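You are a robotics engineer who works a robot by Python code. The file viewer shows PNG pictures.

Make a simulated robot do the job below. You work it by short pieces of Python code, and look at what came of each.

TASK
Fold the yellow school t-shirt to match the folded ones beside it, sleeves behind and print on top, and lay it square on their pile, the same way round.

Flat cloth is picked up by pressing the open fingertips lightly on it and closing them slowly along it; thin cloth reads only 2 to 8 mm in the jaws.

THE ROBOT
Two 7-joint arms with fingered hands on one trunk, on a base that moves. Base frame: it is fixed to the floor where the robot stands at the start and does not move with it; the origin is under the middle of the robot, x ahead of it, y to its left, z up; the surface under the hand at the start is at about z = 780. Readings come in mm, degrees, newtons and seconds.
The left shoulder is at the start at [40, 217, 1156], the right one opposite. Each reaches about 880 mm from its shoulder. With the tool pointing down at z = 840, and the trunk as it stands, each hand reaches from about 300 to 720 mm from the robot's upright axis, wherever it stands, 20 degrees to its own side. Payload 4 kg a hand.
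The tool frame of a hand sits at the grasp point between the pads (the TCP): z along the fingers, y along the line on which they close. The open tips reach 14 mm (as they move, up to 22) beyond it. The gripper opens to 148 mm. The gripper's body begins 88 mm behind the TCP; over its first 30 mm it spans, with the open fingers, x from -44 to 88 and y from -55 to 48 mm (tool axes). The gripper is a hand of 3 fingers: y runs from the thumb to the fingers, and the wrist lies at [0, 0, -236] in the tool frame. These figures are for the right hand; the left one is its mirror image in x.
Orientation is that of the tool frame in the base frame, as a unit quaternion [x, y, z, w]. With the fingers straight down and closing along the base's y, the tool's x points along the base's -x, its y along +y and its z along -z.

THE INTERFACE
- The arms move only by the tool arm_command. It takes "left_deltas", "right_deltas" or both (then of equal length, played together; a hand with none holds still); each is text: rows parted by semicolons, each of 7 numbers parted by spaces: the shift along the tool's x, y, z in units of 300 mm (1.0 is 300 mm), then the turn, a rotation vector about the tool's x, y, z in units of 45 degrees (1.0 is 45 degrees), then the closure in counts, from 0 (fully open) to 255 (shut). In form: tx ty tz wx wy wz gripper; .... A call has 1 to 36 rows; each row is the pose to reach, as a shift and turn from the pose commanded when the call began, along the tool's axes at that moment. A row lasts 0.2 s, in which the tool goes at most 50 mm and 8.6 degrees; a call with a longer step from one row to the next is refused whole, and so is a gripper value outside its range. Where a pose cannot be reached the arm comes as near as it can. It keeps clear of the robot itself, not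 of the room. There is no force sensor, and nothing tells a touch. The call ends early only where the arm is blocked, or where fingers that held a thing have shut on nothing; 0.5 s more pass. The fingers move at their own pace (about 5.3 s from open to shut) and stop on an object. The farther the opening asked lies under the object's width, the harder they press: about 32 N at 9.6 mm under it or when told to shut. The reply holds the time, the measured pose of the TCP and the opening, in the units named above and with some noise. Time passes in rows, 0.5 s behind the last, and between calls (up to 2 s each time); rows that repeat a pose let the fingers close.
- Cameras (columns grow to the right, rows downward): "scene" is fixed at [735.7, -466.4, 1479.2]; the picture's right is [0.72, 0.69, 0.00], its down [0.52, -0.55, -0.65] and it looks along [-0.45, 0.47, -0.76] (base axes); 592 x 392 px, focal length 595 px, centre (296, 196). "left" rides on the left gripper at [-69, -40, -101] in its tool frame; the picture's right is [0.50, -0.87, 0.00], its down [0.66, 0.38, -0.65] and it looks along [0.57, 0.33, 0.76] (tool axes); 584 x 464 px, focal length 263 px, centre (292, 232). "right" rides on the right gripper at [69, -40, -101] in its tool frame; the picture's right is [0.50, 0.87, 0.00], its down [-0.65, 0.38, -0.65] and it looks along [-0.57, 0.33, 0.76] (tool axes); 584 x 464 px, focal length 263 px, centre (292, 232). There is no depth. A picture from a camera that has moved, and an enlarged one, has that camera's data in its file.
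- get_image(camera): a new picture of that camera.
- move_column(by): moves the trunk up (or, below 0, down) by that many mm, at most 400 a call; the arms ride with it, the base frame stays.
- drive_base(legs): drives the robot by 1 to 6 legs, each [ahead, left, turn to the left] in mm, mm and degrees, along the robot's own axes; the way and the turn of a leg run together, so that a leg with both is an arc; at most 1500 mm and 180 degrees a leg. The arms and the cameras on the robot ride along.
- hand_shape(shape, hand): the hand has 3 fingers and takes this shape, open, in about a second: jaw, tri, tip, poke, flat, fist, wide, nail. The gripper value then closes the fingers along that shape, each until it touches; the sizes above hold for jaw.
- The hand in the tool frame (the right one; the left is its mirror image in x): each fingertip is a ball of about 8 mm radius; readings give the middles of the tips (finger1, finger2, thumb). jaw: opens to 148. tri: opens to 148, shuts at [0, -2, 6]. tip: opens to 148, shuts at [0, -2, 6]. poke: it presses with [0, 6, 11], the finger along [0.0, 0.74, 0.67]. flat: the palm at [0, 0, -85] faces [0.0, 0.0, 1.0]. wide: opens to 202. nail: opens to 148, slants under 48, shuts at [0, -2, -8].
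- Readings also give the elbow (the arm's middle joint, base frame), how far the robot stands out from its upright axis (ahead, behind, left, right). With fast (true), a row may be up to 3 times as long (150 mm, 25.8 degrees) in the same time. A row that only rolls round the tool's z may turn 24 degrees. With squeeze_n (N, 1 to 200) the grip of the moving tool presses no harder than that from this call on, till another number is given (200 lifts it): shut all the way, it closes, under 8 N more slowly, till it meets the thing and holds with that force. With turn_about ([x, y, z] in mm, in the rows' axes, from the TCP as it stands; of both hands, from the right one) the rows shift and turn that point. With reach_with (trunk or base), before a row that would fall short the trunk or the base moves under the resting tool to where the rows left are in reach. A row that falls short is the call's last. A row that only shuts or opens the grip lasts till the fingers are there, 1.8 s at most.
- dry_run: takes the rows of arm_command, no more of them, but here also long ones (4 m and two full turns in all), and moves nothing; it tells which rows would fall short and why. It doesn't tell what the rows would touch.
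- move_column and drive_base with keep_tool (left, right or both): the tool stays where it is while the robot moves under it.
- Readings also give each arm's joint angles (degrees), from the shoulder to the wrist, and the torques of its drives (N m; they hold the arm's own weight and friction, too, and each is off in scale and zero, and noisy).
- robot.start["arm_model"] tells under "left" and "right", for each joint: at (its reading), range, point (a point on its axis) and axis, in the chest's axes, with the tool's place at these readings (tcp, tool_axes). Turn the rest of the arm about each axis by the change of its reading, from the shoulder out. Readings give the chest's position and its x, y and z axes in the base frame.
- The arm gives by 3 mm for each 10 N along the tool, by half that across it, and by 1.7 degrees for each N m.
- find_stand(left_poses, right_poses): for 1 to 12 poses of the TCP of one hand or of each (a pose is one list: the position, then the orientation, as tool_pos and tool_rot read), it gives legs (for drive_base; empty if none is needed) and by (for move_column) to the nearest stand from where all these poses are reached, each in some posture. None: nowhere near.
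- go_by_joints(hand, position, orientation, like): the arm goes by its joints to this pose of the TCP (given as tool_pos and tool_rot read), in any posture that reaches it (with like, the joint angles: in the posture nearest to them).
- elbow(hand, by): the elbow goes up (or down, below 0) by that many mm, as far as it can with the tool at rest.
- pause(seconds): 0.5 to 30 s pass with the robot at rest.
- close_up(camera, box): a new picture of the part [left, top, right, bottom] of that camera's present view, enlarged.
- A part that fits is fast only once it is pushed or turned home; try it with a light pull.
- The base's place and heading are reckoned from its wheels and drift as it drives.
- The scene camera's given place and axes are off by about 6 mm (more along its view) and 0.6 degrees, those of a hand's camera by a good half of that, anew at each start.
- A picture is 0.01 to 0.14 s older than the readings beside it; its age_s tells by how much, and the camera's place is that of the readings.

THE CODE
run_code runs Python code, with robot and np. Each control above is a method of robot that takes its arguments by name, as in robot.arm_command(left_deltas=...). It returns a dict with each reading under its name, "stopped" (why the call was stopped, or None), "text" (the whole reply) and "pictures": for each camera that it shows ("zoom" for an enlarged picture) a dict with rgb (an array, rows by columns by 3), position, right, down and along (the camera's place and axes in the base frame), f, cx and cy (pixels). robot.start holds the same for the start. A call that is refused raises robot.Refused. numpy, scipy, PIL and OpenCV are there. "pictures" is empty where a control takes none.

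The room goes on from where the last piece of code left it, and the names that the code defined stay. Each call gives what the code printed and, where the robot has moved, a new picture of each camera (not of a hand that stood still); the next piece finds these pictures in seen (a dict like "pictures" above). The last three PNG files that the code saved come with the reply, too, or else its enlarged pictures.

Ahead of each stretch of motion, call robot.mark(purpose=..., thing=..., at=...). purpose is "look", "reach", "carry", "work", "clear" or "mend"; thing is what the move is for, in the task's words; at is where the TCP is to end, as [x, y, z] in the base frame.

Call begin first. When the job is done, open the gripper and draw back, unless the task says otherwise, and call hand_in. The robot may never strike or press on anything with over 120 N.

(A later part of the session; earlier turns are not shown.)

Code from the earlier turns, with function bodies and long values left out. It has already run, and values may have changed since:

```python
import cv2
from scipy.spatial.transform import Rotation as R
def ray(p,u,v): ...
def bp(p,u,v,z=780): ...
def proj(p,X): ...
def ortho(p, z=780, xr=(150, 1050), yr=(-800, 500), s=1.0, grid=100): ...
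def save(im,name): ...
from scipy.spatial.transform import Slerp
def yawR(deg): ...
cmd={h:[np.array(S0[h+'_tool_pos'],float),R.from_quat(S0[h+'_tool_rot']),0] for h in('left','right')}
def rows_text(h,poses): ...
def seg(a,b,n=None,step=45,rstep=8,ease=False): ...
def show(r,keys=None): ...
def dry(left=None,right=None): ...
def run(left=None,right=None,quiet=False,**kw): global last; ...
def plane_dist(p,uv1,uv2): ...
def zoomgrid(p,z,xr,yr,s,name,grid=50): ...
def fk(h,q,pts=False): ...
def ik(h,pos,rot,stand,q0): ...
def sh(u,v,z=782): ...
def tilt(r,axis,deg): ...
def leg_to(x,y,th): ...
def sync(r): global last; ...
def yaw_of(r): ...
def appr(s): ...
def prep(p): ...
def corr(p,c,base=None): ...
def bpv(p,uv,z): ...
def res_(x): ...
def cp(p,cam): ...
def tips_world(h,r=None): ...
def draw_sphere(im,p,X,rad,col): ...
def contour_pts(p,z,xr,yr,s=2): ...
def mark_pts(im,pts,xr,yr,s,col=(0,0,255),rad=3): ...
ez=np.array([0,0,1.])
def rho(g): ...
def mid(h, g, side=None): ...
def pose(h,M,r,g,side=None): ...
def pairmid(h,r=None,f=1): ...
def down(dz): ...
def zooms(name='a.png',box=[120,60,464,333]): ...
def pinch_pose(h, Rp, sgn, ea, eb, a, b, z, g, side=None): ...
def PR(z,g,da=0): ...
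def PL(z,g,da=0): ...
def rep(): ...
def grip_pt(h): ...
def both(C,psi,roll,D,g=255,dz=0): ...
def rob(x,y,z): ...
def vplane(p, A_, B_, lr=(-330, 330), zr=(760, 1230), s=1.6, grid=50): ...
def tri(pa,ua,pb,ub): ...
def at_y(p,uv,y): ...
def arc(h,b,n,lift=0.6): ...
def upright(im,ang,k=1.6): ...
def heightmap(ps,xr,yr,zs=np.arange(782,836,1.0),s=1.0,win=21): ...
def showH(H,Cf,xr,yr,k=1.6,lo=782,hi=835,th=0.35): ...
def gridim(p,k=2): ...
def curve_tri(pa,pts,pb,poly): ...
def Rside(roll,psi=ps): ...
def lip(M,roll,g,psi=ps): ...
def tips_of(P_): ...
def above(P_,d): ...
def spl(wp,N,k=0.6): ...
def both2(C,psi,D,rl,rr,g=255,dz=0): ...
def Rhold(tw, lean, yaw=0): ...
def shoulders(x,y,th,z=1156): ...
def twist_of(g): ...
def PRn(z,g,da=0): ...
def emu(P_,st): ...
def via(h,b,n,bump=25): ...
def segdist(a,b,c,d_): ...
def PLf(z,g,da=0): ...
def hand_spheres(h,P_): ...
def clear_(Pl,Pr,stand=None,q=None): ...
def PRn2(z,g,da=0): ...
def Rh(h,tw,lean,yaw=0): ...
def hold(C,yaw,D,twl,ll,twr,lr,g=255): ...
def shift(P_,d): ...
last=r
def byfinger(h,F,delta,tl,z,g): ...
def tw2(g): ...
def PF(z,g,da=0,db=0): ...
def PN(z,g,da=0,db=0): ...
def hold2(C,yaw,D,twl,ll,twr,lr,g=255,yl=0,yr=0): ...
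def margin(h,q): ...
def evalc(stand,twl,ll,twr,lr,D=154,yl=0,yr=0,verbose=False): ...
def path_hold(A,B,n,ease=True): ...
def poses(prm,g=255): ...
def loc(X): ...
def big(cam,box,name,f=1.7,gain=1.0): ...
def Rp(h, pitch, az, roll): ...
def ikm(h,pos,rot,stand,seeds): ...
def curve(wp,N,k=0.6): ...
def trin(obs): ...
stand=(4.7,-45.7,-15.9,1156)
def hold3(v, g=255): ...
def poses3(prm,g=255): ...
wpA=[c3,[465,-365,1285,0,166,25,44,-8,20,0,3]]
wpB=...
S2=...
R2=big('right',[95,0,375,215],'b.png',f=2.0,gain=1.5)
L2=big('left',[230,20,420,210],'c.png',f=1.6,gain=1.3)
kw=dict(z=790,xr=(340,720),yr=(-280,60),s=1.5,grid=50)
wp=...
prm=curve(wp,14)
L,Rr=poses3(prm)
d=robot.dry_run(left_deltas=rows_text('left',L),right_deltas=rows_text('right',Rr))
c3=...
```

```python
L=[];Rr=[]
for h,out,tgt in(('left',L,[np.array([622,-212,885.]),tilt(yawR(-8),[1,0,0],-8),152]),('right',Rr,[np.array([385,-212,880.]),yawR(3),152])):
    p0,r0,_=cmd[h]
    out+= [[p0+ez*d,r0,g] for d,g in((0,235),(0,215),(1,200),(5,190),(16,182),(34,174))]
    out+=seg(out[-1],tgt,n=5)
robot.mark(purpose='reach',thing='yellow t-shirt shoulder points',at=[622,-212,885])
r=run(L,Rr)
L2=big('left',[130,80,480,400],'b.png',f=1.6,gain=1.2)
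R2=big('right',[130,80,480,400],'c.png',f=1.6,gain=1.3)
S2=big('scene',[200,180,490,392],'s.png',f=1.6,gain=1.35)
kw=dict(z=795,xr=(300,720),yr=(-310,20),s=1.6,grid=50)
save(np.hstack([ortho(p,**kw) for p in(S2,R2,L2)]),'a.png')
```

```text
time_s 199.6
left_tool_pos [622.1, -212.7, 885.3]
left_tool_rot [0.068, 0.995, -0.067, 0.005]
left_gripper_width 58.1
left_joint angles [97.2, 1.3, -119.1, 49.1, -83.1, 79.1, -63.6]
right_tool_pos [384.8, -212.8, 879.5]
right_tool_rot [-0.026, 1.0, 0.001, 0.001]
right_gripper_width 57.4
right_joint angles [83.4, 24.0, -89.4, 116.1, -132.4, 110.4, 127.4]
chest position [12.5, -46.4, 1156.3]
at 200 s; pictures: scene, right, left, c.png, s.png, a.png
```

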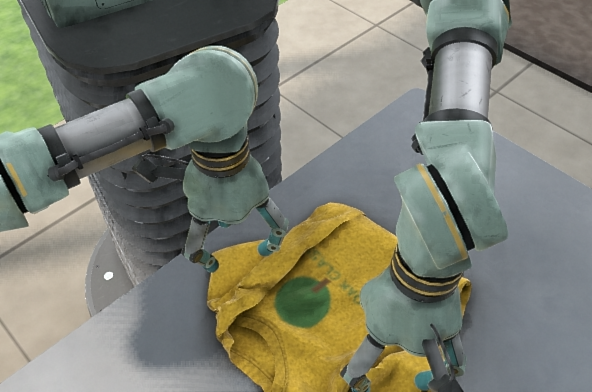

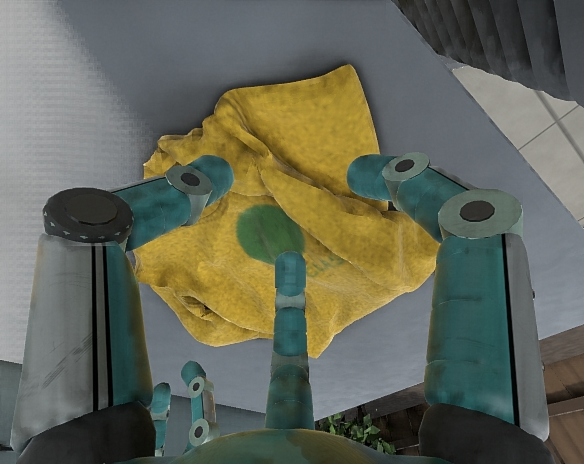

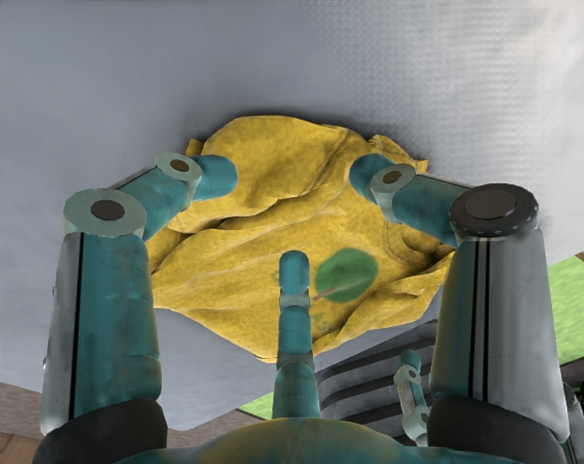

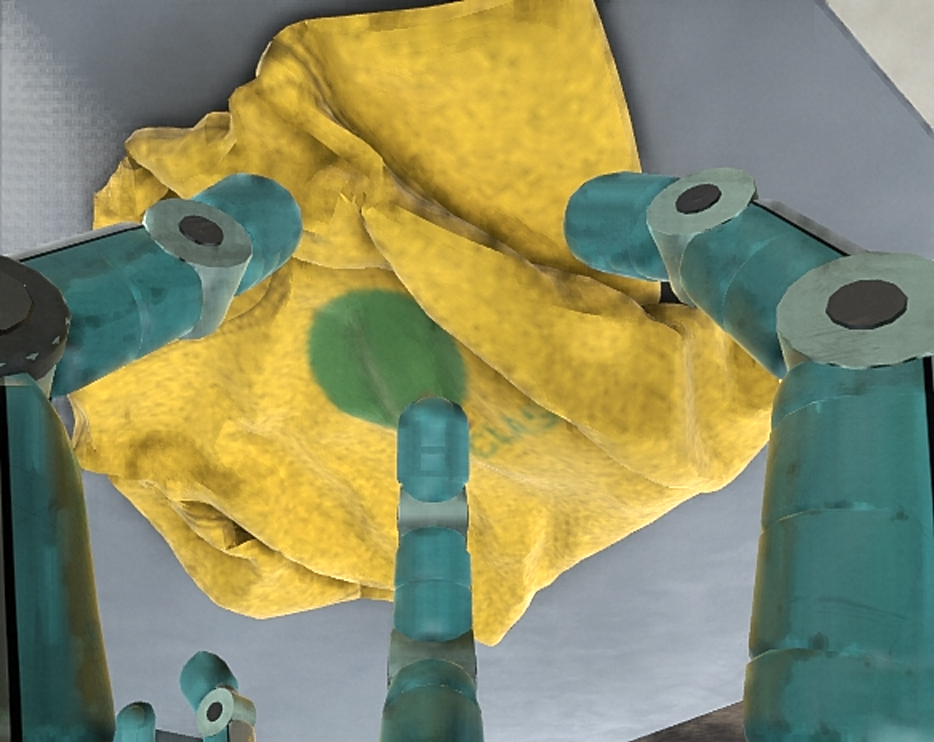

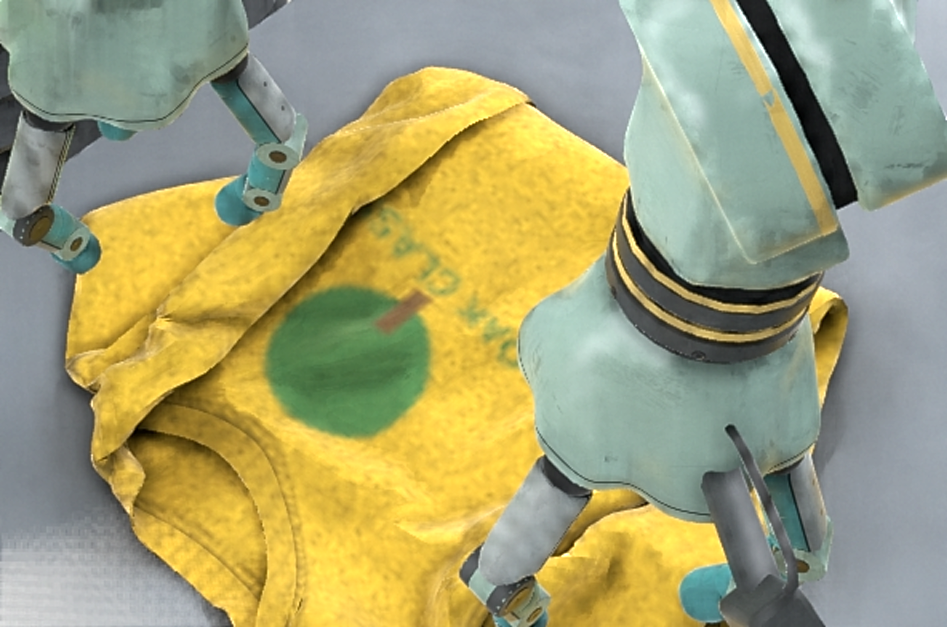

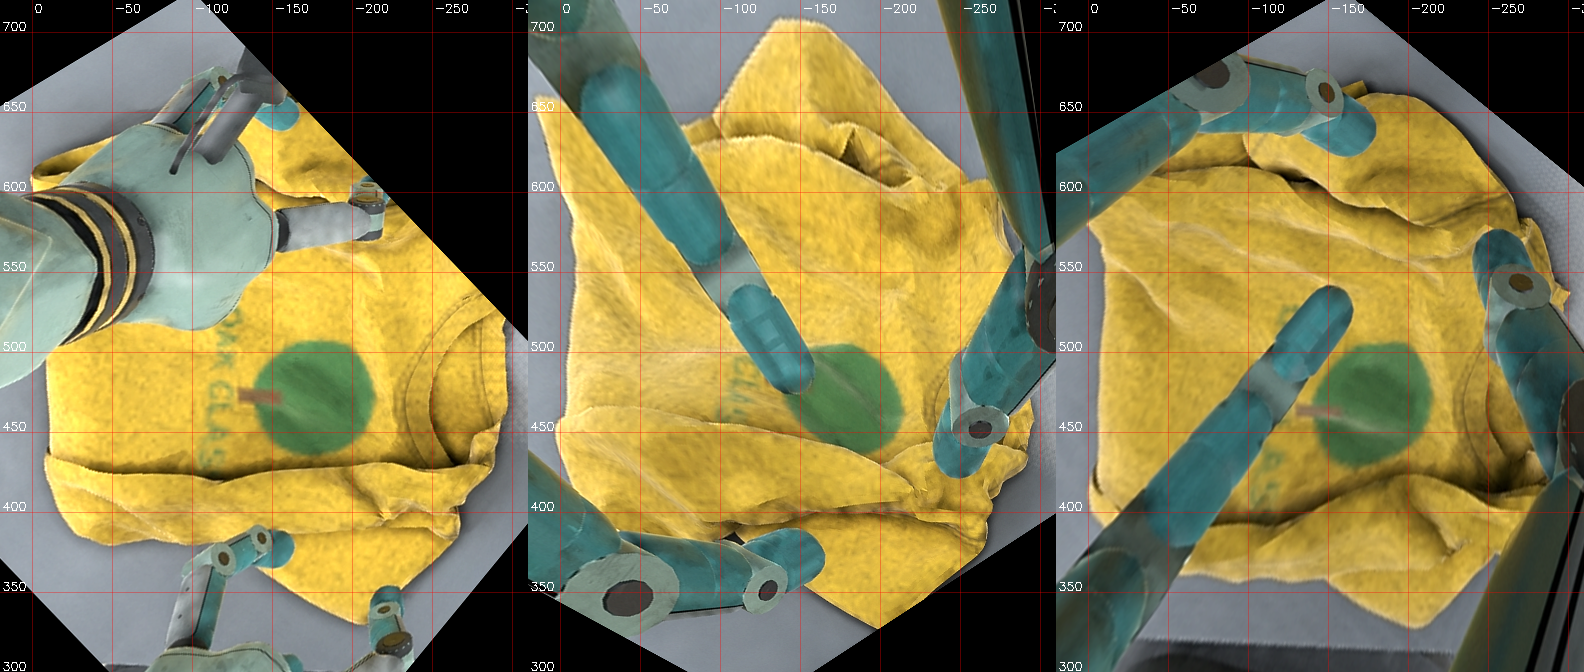

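```python
L2=big('left',[165,95,435,260],'b.png',f=2.1,gain=1.15)
R2=big('right',[135,50,405,235],'c.png',f=2.1,gain=1.2)
L3=big('left',[310,240,460,365],'d.png',f=1.6,gain=1.2)
```

```text
at 200 s; pictures: b.png, c.png, d.png
```

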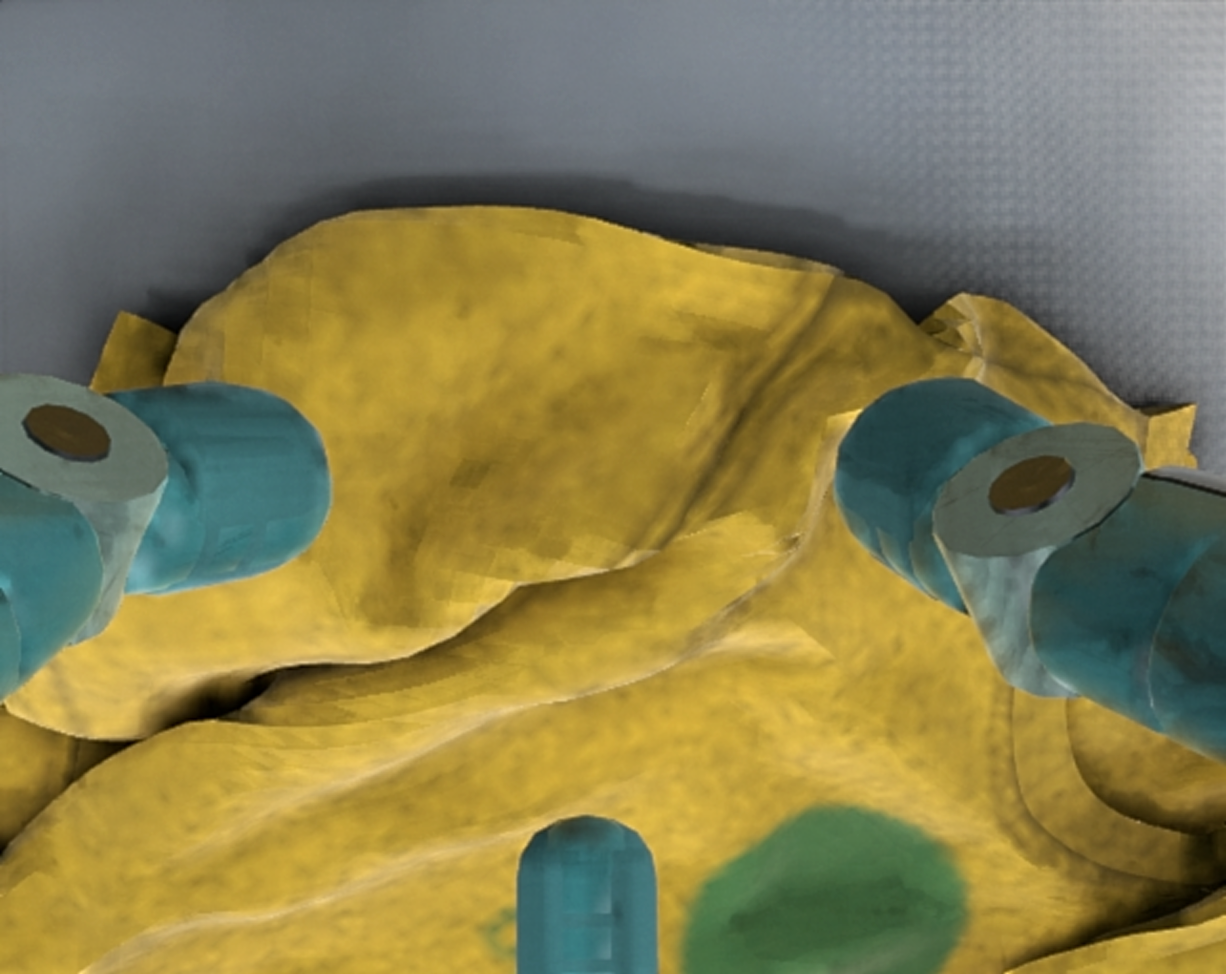

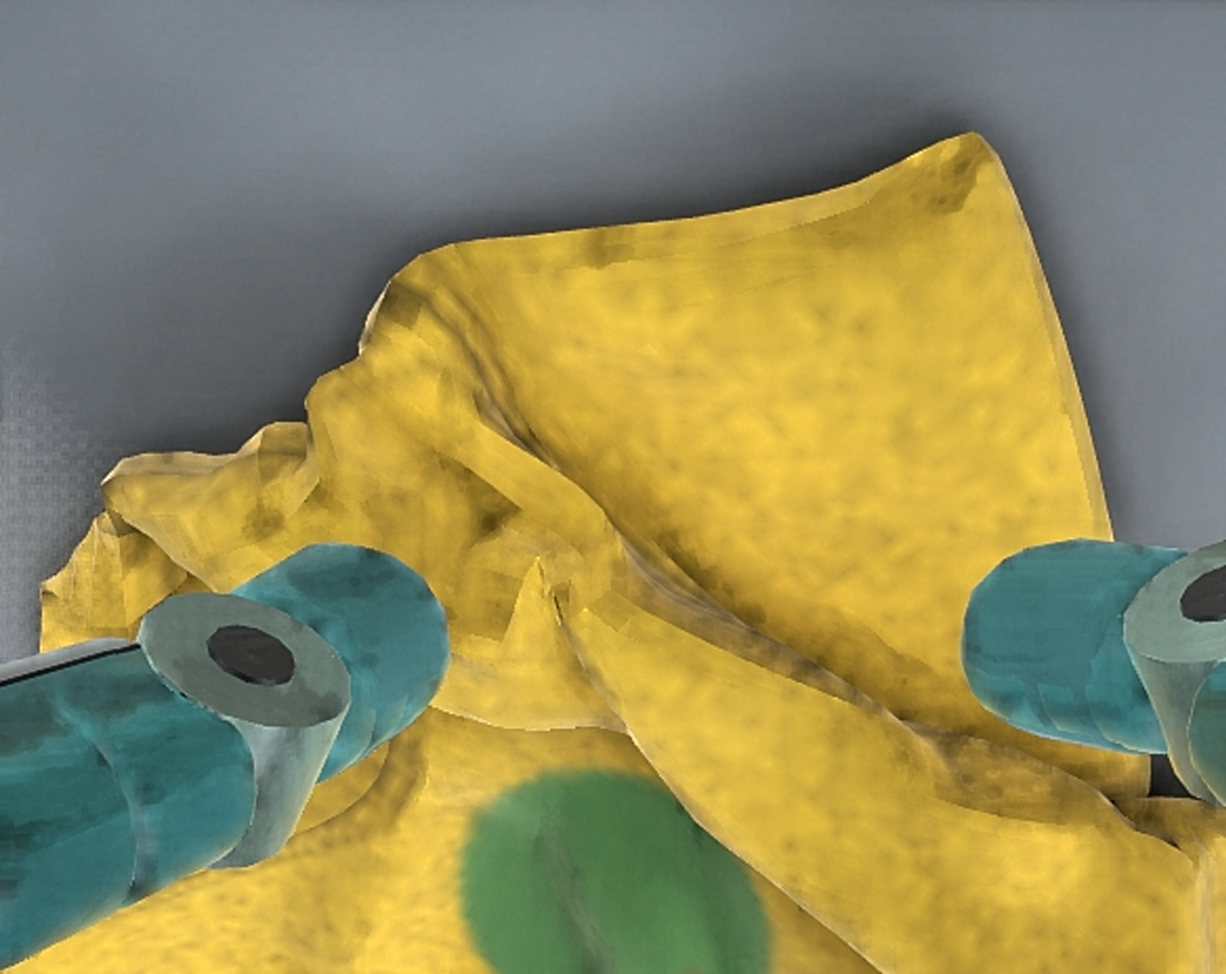

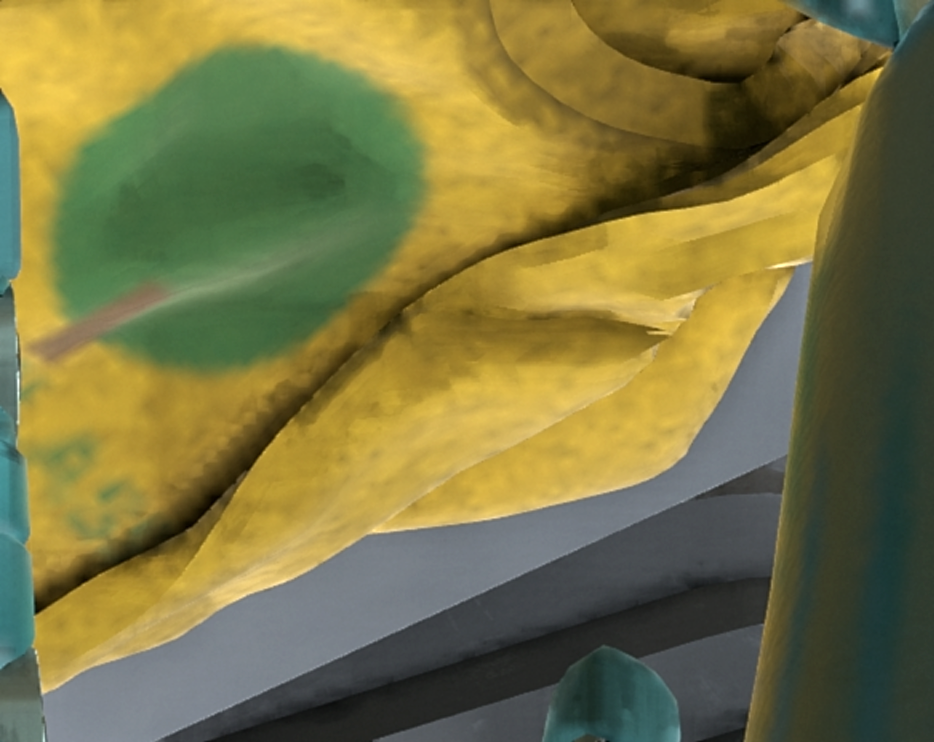

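```python
for z in(790,800,810):
    print(z,'far',[bp(L2,u,v,z)[:2].round().tolist() for u,v in[(920,322),(830,272),(700,245),(560,210),(350,215),(180,335),(125,313)]])
    print(z,'near',[bp(R2,u,v,z)[:2].round().tolist() for u,v in[(385,290),(450,245),(650,222),(850,185),(975,133),(610,520),(480,405)]])
def preview(Ps,pics,name='a.png',H=700):
    ims=[]
    for p in pics:
        im=p['rgb'].copy()
        for P_ in Ps:
            for k,X in enumerate(list(tips_of(P_))+[P_[0]+P_[1].apply([0,0,6])]):
                uv,w=proj(p,X)
                if w>0: cv2.circle(im,(int(uv[0]),int(uv[1])),int((8 if k<3 else 2)*p['f']/w),(255,0,0) if k!=2 else (0,0,255),2)
        ims.append(cv2.resize(im,None,fx=H/im.shape[0],fy=H/im.shape[0]))
    save(np.hstack(ims),name)
Pl=[np.array([622,-216,797.]),tilt(yawR(44),[1,0,0],-4),165]; Pr=[np.array([361,-216,795.]),yawR(71),172]
q={'left':np.array(last['left_joint angles']),'right':np.array(last['right_joint angles'])}
print(clear_(Pl,Pr,stand,q),q)
preview([Pl,Pr],[L2,R2])
```

```text
790 far [[582.0, -270.0], [599.0, -262.0], [617.0, -247.0], [636.0, -233.0], [656.0, -207.0], [661.0, -173.0], [669.0, -169.0]]
790 near [[386.0, -267.0], [375.0, -261.0], [357.0, -239.0], [338.0, -218.0], [324.0, -208.0], [398.0, -222.0], [393.0, -248.0]]
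800 far [[587.0, -268.0], [603.0, -261.0], [620.0, -247.0], [638.0, -234.0], [658.0, -209.0], [662.0, -177.0], [670.0, -173.0]]
800 near [[382.0, -266.0], [372.0, -261.0], [355.0, -240.0], [337.0, -220.0], [324.0, -210.0], [394.0, -224.0], [389.0, -248.0]]
810 far [[592.0, -267.0], [607.0, -260.0], [623.0, -247.0], [640.0, -234.0], [659.0, -211.0], [663.0, -180.0], [670.0, -177.0]]
810 near [[379.0, -265.0], [370.0, -261.0], [353.0, -241.0], [336.0, -222.0], [324.0, -213.0], [390.0, -225.0], [386.0, -249.0]]
98 {'left': array([  84.56,   -8.11, -122.73,   27.14,  -83.37,   80.91,  -21.91]), 'right': array([  82.56,   23.62, -106.14,  115.67, -131.34,   90.51,   71.11]), 'lefte': np.float64(0.0011980616507377354), 'righte': np.float64(0.001993868688325874)}
at 200 s; pictures: a.png
```

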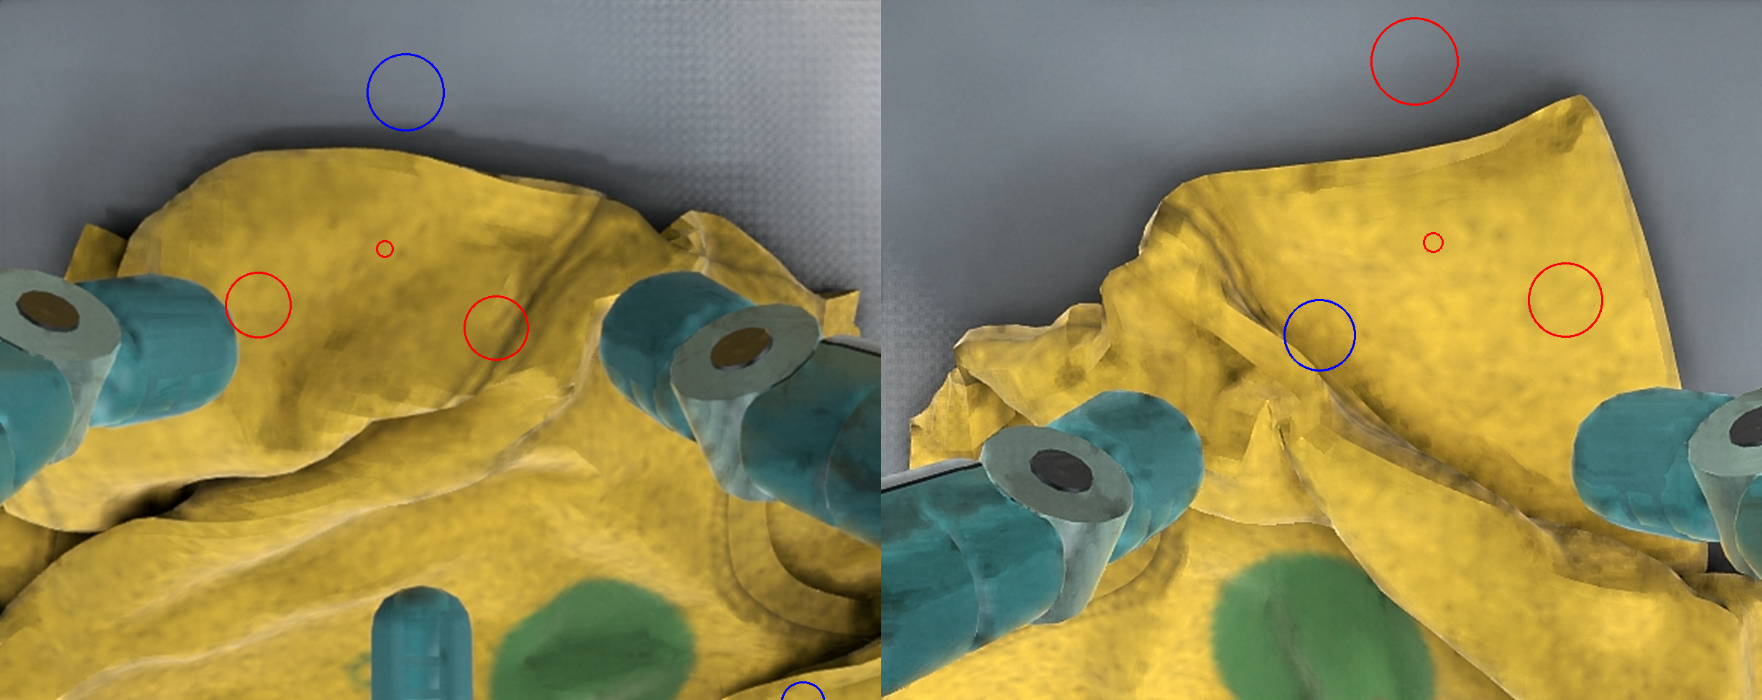

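```python
Pl=[np.array([627,-224,794.5]),tilt(yawR(39),[1,0,0],-4),165]; Pr=[np.array([358,-217,794.]),yawR(71),172]
def approach(h,P_,n=10,turn=0.75,hover=18):
    a=cmd[h]; out=[]
    sl=Slerp([0,1],R.concatenate([a[1],P_[1]]))
    for i in range(1,n+1):
        u=i/n; s=min(1,u/turn); se=0.5-0.5*np.cos(np.pi*s); sz=0.5-0.5*np.cos(np.pi*u)
        p=a[0]+(P_[0]-a[0])*np.array([se,se,sz**1.3])
        out.append([p,sl(0.5*s+0.5*se),a[2]+(P_[2]-a[2])*s])
    return out
def closing(P_,n=10,hold=2): return [[P_[0],P_[1],g] for g in np.linspace(P_[2],255,n+1)[1:]]+[[P_[0],P_[1],255]]*hold
L=approach('left',Pl,13,0.85); Rr=approach('right',Pr,13,0.85)
L+=closing(Pl); Rr+=closing(Pr)
L+=seg(L[-1],shift(L[-1],np.array([5,12,55.])),n=5,ease=True); Rr+=seg(Rr[-1],shift(Rr[-1],np.array([0,12,55.])),n=5,ease=True)
d=robot.dry_run(left_deltas=rows_text('left',L),right_deltas=rows_text('right',Rr)); print(d['text'])
if 'every row is in reach' in d['text']:
    robot.mark(purpose='reach',thing='yellow t-shirt shoulder points',at=[627,-224,795])
    r=run(L,Rr); rep(); print(last['left_fingertips'],last['right_fingertips'])
```

```text
every row is in reach
left fingertips at the last pose, as now bent (base frame): [[646.0, -178.0, 841.0], [594.0, -219.0, 844.0], [655.0, -242.0, 846.0]]
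right fingertips at the last pose, as now bent (base frame): [[329.0, -231.0, 843.0], [350.0, -169.0, 843.0], [393.0, -218.0, 843.0]]
time_s 208.9
left_tool_pos [631.8, -213.3, 849.6]
left_tool_rot [-0.334, 0.942, -0.031, -0.011]
left_gripper_width 20.5
left_joint angles [92.0, -4.8, -121.9, 35.5, -83.7, 83.6, -24.2]
right_tool_pos [357.6, -205.8, 848.6]
right_tool_rot [-0.581, 0.814, 0.003, -0.001]
right_gripper_width 18.2
right_joint angles [87.8, 23.3, -101.4, 120.5, -127.3, 96.5, 72.0]
chest position [12.3, -46.6, 1155.4]
left cmd [ 632.  -212.   849.5] meas [631.8, -213.3, 849.6] 
 [[ 635.37 -205.72  848.1 ]
 [ 623.39 -216.32  848.8 ]
 [ 637.91 -220.89  849.  ]]
right cmd [ 358. -205.  849.] meas [357.6, -205.8, 848.6] 
 [[ 352.21 -212.83  846.5 ]
 [ 357.01 -197.03  846.84]
 [ 368.21 -209.02  845.73]]
[[-7.6, 3.7, 1.0], [8.4, 3.0, 1.0], [0.0, -9.7, 1.1]] [[8.4, 2.8, 2.1], [-8.1, 3.4, 1.8], [-0.4, -11.1, 2.8]]
at 209 s; pictures: scene, right, left
```

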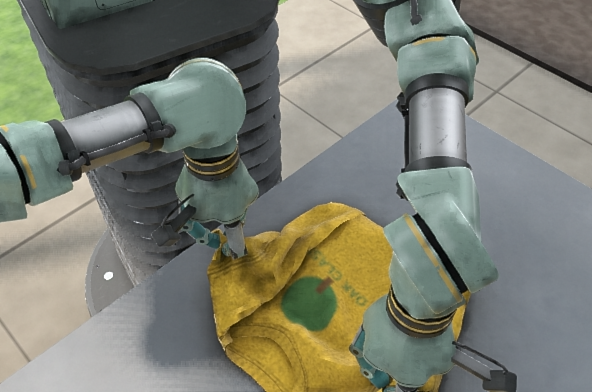

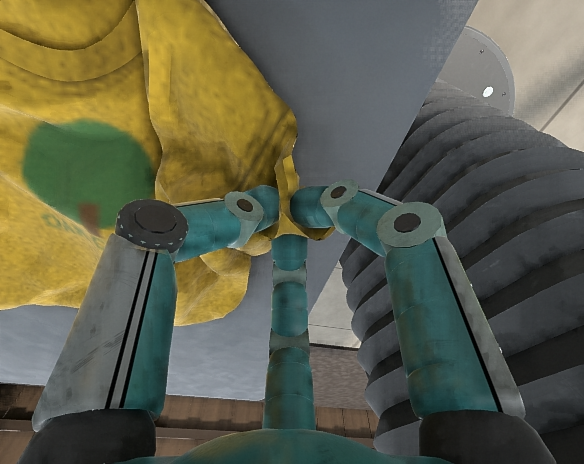

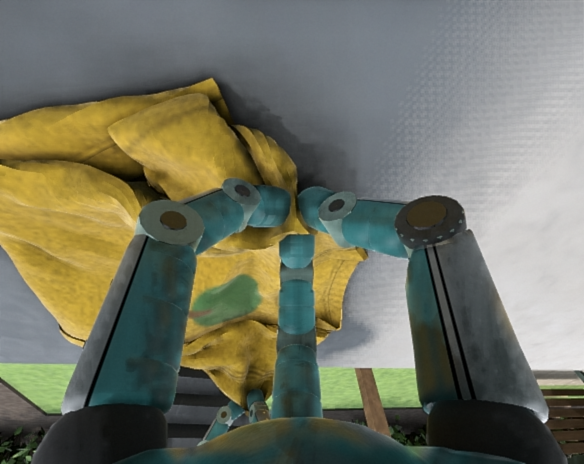

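```python
c3=np.array([495,-208.3,847.3,-1.5,274,0,4,39,0,0,71.])
a,b=hold3(c3)
for h,p in(('left',a),('right',b)): print(h,p[0]-cmd[h][0],np.degrees((p[1]*cmd[h][1].inv()).as_rotvec()))
wp=[c3,[505,-170,940,0,290,8,14,34,2,0,66],[515,-165,1060,0,305,18,26,28,6,0,60]]
prm=curve(wp,11); L,Rr=poses3(prm)
d=robot.dry_run(left_deltas=rows_text('left',L),right_deltas=rows_text('right',Rr)); print(d['text'])
if 'every row is in reach' in d['text']:
    robot.mark(purpose='mend',thing='yellow t-shirt (hang it flat by the shoulder points)',at=[float(x) for x in L[-1][0].round()])
    r=run(L,Rr); c3=prm[-1].copy()
    S2=big('scene',[200,60,560,392],'a.png',f=2.3,gain=1.35)
```

```text
left [ 0.58 -0.52 -0.15] [0. 0. 0.]
right [ 0.99 -0.04  0.3 ] [0. 0. 0.]
every row is in reach
left fingertips at the last pose, as now bent (base frame): [[672.0, -159.0, 1060.0], [659.0, -168.0, 1060.0], [672.0, -174.0, 1067.0]]
right fingertips at the last pose, as now bent (base frame): [[356.0, -172.0, 1059.0], [363.0, -158.0, 1060.0], [372.0, -172.0, 1060.0]]
time_s 215.0
left_tool_pos [666.7, -165.7, 1062.2]
left_tool_rot [-0.267, 0.925, -0.252, 0.093]
left_gripper_width 20.1
left_joint angles [113.7, 22.5, -111.7, 77.2, -90.3, 62.2, -6.7]
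right_tool_pos [362.6, -167.2, 1062.1]
right_tool_rot [-0.498, 0.865, -0.025, 0.046]
right_gripper_width 18.2
right_joint angles [109.1, 18.8, -83.1, 118.8, -110.7, 112.0, 79.1]
chest position [12.3, -45.6, 1155.4]
at 215 s; pictures: scene, right, left, a.png
```

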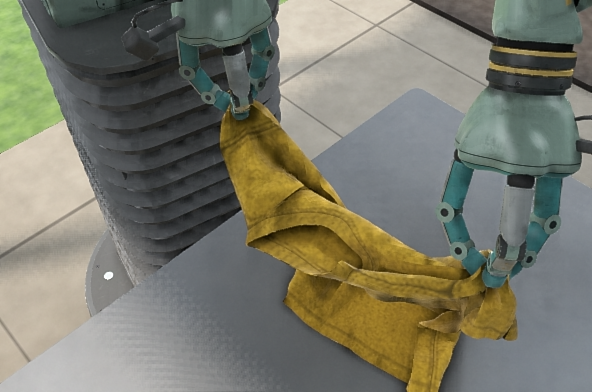

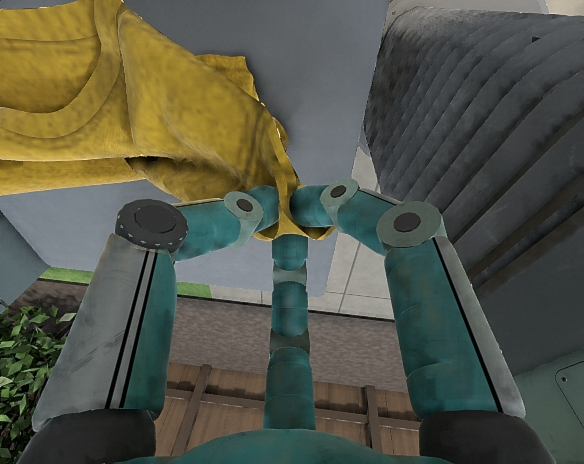

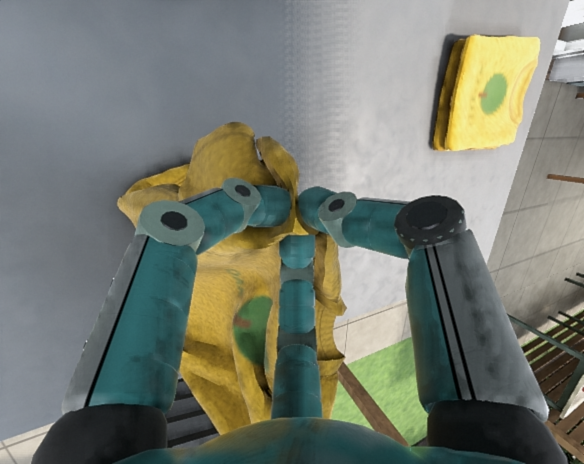

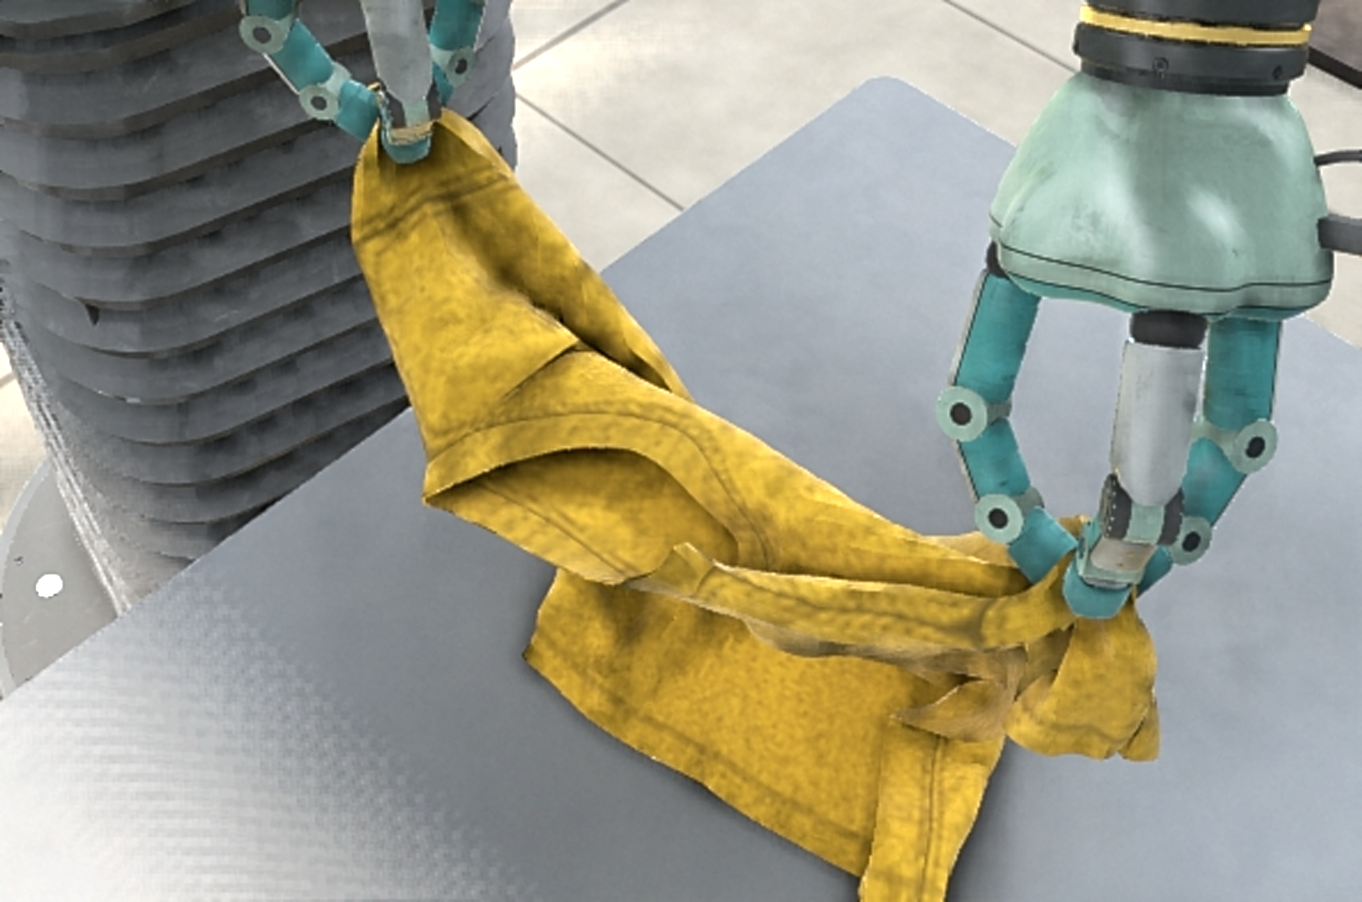

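```python
wp=[c3,[513,-200,1170,0,320,26,36,22,10,0,56],[510,-250,1275,0,328,34,45,16,14,0,52]]
prm=curve(wp,11); L,Rr=poses3(prm)
d=robot.dry_run(left_deltas=rows_text('left',L),right_deltas=rows_text('right',Rr)); print(d['text'])
if 'every row is in reach' in d['text']:
    robot.mark(purpose='mend',thing='yellow t-shirt (hang it flat by the shoulder points)',at=[float(x) for x in L[-1][0].round()])
    r=run(L,Rr); c3=prm[-1].copy()
    S2=big('scene',[60,0,592,392],'a.png',f=2.3,gain=1.35)
```

```text
every row is in reach
left fingertips at the last pose, as now bent (base frame): [[678.0, -244.0, 1275.0], [666.0, -254.0, 1273.0], [675.0, -257.0, 1285.0]]
right fingertips at the last pose, as now bent (base frame): [[339.0, -257.0, 1273.0], [347.0, -243.0, 1275.0], [355.0, -259.0, 1276.0]]
time_s 219.1
left_tool_pos [672.1, -251.0, 1277.5]
left_tool_rot [-0.235, 0.859, -0.4, 0.218]
left_gripper_width 20.1
left_joint angles [125.2, 14.5, -103.8, 68.2, -95.9, 57.4, 0.5]
right_tool_pos [345.3, -253.3, 1276.9]
right_tool_rot [-0.435, 0.892, -0.052, 0.111]
right_gripper_width 18.2
right_joint angles [135.8, 30.2, -81.9, 101.2, -102.3, 129.0, 54.5]
chest position [11.4, -46.2, 1155.4]
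at 219 s; pictures: scene, right, left, a.png
```

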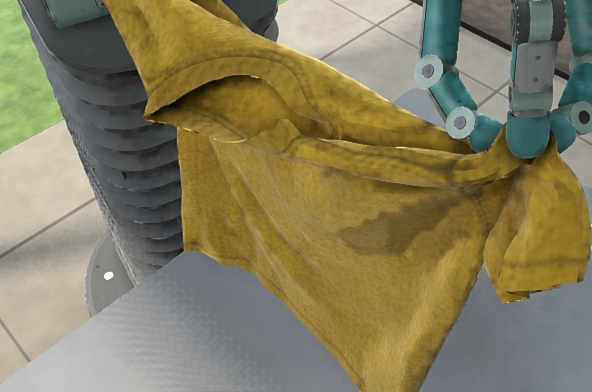

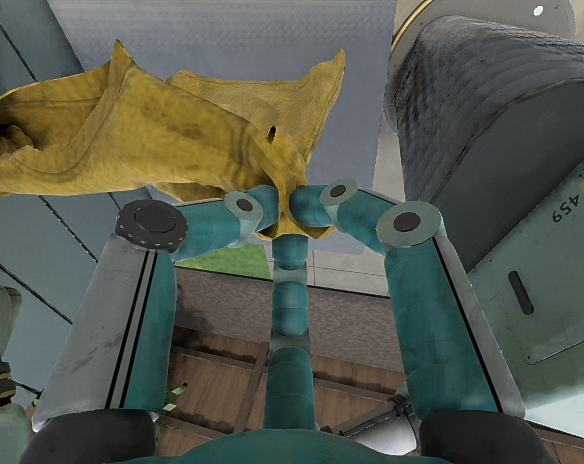

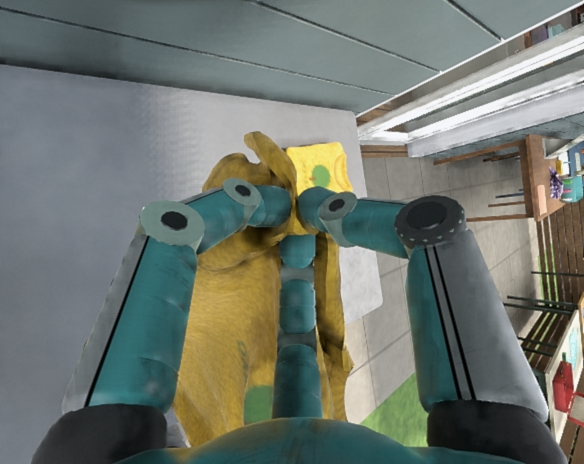

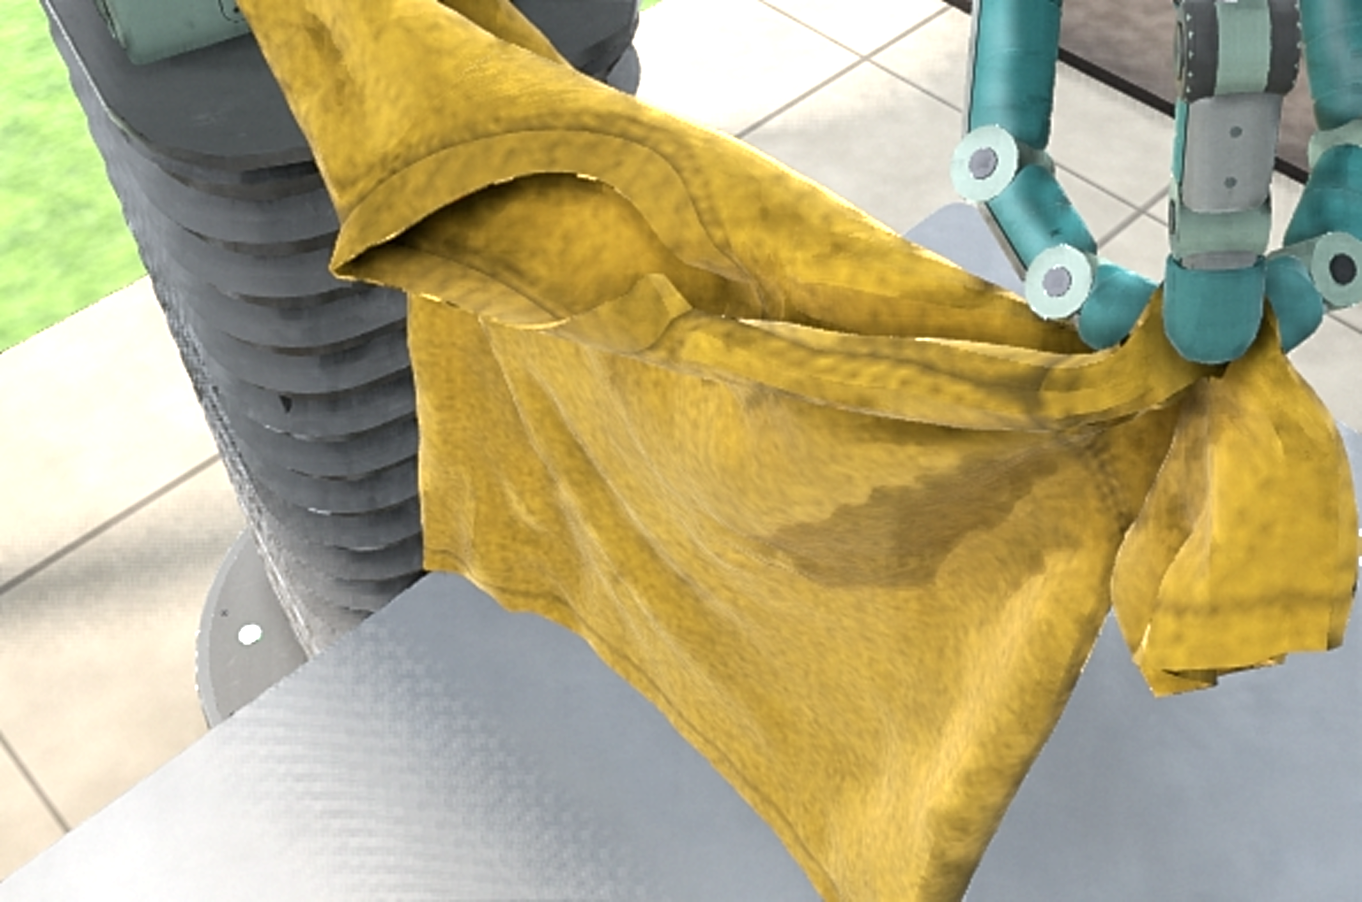

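```python
rp=cp(seen['right'],'right'); lp=cp(seen['left'],'left')
print('near tip',trin([(S2,(333,270)),(rp,(118,39))]))
print('near hem corner',trin([(S2,(426,570)),(rp,(343,49))]))
R2=big('right',[0,20,360,260],'b.png',f=2.2,gain=1.25)
bl=cmd['left'][0]; br=cmd['right'][0]
save(np.hstack([vplane(S2,bl,br,lr=(-220,240),zr=(1130,1330),s=2,grid=50),vplane(R2,bl,br,lr=(-220,240),zr=(1130,1330),s=2,grid=50)]),'a.png')
print(last['left_joint torques'],last['right_joint torques'])
```

```text
near tip (array([ 459.6, -325.4, 1207.9]), [1.4, 1.4])
near hem corner (array([ 358.7, -264.6,  894.4]), [1.6, 1.6])
[27.22, -0.04, 4.03, -1.71, -0.39, -1.04, 0.14] [12.66, 0.22, 4.27, -3.71, -0.17, -0.11, -0.08]
at 221 s; pictures: b.png, a.png
```

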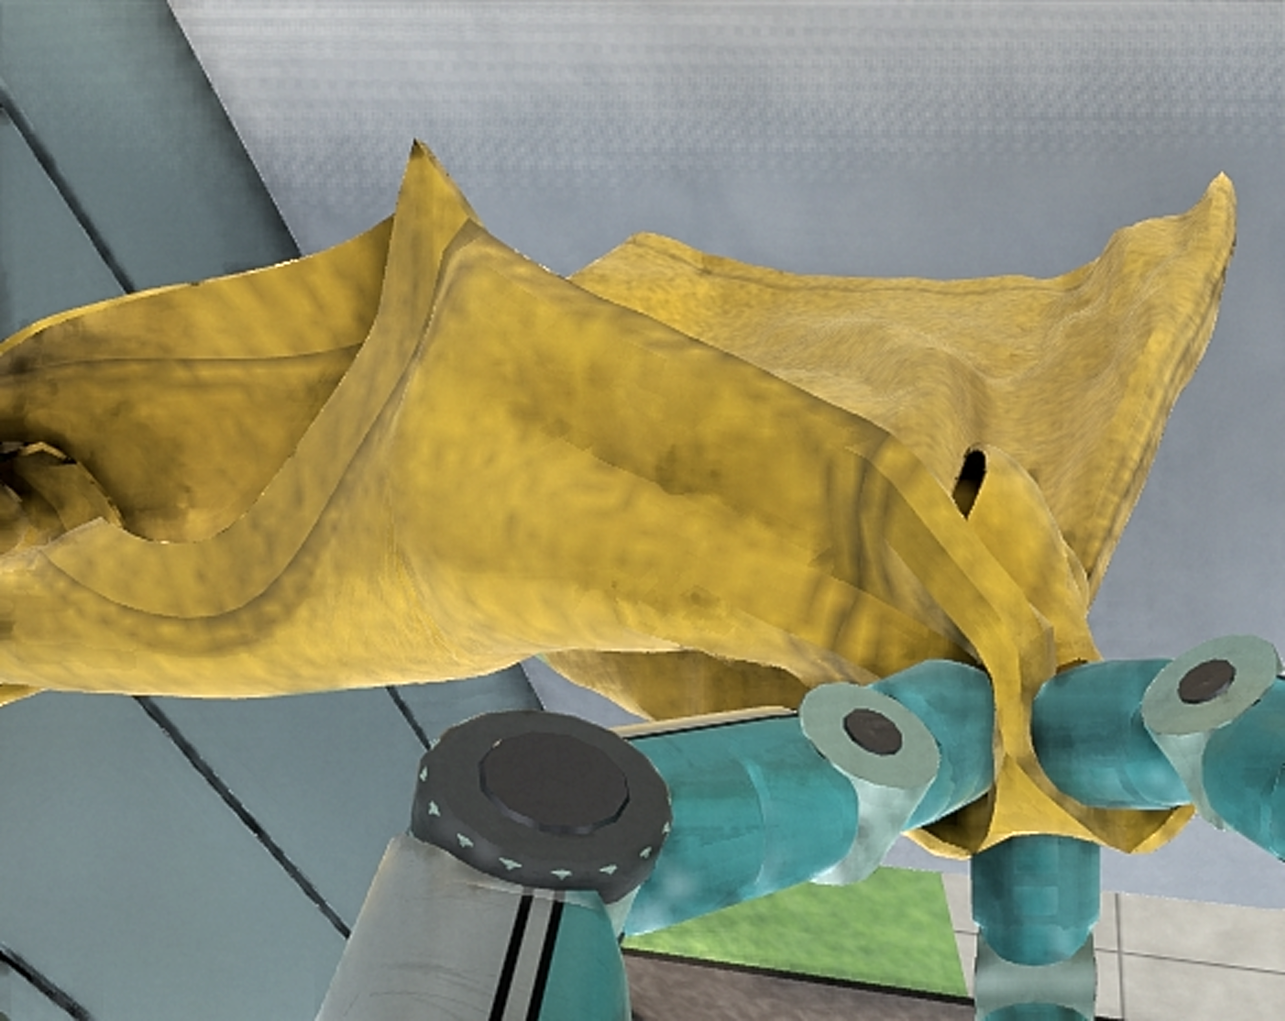

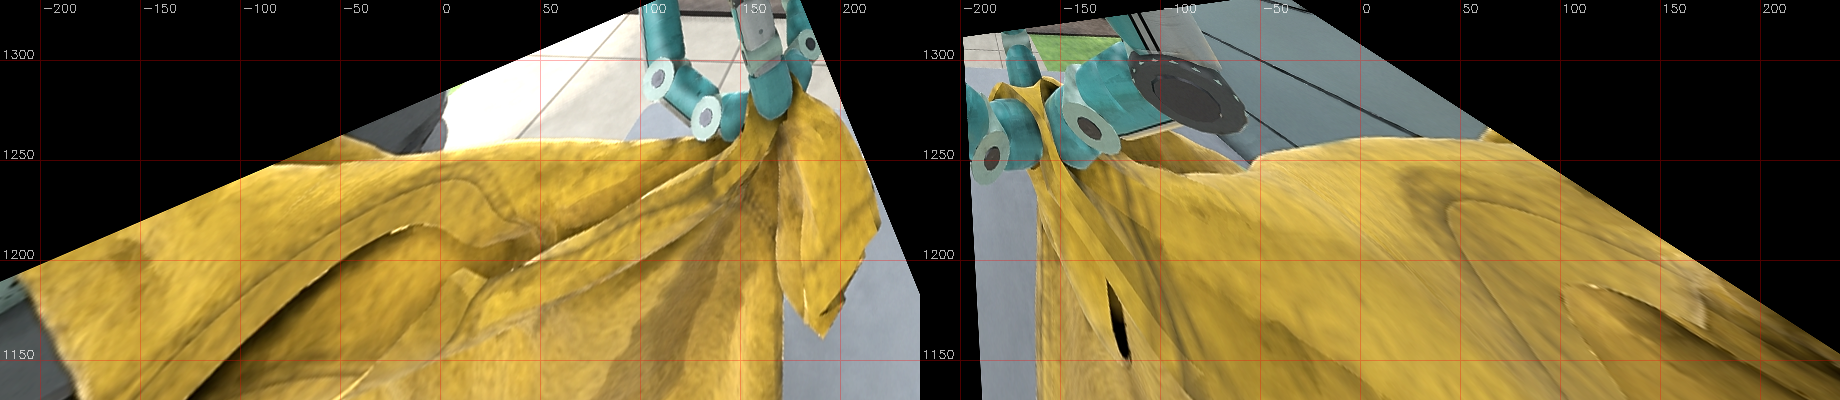

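```python
def chk(prm,stand,q=None,step=1):
    q=q or {'left':np.array(last['left_joint angles']),'right':np.array(last['right_joint angles'])}
    out=[]
    for v in prm[::step]:
        a,b=hold3(v); c=clear_(a,b,stand,q); out.append((c,round(float(q['lefte'])),round(float(q['righte'])),int(margin('left',q['left']).min()),int(margin('right',q['right']).min())))
    return out,q
wp=[[505,-300,1185,0,334,34,45,16,14,0,52],[505,-230,1135,0,334,30,40,16,12,-4,52],[505,-60,985,0,334,20,26,16,6,-12,52],[505,130,810,0,334,12,10,16,0,-20,52]]
for s_ in[(4.7,-45.7,-15.9,1156),(5,-60,-8,1156),(5,-60,0,1156),(5,-20,-8,1156),(5,-100,0,1156)]:
    print(s_,chk(np.array(wp,float),s_)[0])
```

```text
(4.7, -45.7, -15.9, 1156) [(173, 0, 0, 32, 27), (184, 0, 0, 38, 21), (206, 0, 0, 30, 21), (192, 0, 0, 21, 7)]
(5, -60, -8, 1156) [(173, 0, 0, 24, 21), (184, 0, 0, 34, 16), (205, 0, 0, 34, 16), (171, 0, 0, 25, 12)]
(5, -60, 0, 1156) [(173, 0, 0, 12, 17), (184, 0, 0, 22, 11), (198, 0, 0, 38, 10), (149, 0, 0, 29, 20)]
(5, -20, -8, 1156) [(173, 0, 0, 16, 22), (184, 0, 0, 27, 16), (206, 0, 0, 34, 12), (183, 0, 0, 25, 18)]
(5, -100, 0, 1156) [(173, 0, 0, 19, 17), (184, 0, 0, 29, 12), (195, 0, 0, 38, 15), (133, 0, 0, 30, 13)]
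at 221 s; pictures: none, as the robot has not moved
```

```python
wpA=[c3,[505,-320,1205,0,330,34,46,16,14,0,52]]
wpB=[wpA[-1],[505,-290,1170,0,331,33,44,16,13,-1,52],[505,-210,1125,0,331,30,39,16,12,-4,52],[505,-50,985,0,331,21,27,16,6,-11,52],[505,80,862,0,331,15,16,16,2,-17,52],[505,128,812,0,331,12,12,16,0,-19,52]]
prm=np.vstack([curve(wpA,5),curve(wpB,24)]); L,Rr=poses3(prm)
d=robot.dry_run(left_deltas=rows_text('left',L),right_deltas=rows_text('right',Rr)); print(d['text'])
if 'every row is in reach' in d['text']:
    robot.mark(purpose='mend',thing='yellow t-shirt (lay it flat, face down)',at=[float(x) for x in L[-1][0].round()])
    r=run(L,Rr); c3=prm[-1].copy()
    sc=cp(robot.get_image(camera='scene')['pictures']['scene'],'scene')
    save(ortho(sc,z=790,xr=(260,760),yr=(-330,300),s=1.9,grid=50),'a.png')
```

```text
every row is in reach
left fingertips at the last pose, as now bent (base frame): [[677.0, 132.0, 814.0], [662.0, 127.0, 812.0], [673.0, 117.0, 815.0]]
right fingertips at the last pose, as now bent (base frame): [[333.0, 122.0, 810.0], [340.0, 134.0, 816.0], [349.0, 120.0, 809.0]]
time_s 227.7
left_tool_pos [670.2, 127.9, 814.2]
left_tool_rot [-0.148, 0.978, -0.117, 0.09]
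left_gripper_width 19.8
left_joint angles [97.5, 49.0, -125.3, 83.3, -95.6, 51.6, -39.3]
right_tool_pos [339.7, 126.5, 813.4]
right_tool_rot [-0.434, 0.886, 0.147, 0.072]
right_gripper_width 18.2
right_joint angles [72.4, -15.7, -96.7, 95.2, -133.8, 84.3, 109.9]
chest position [12.4, -42.9, 1155.2]
at 228 s; pictures: scene, right, left, a.png
```

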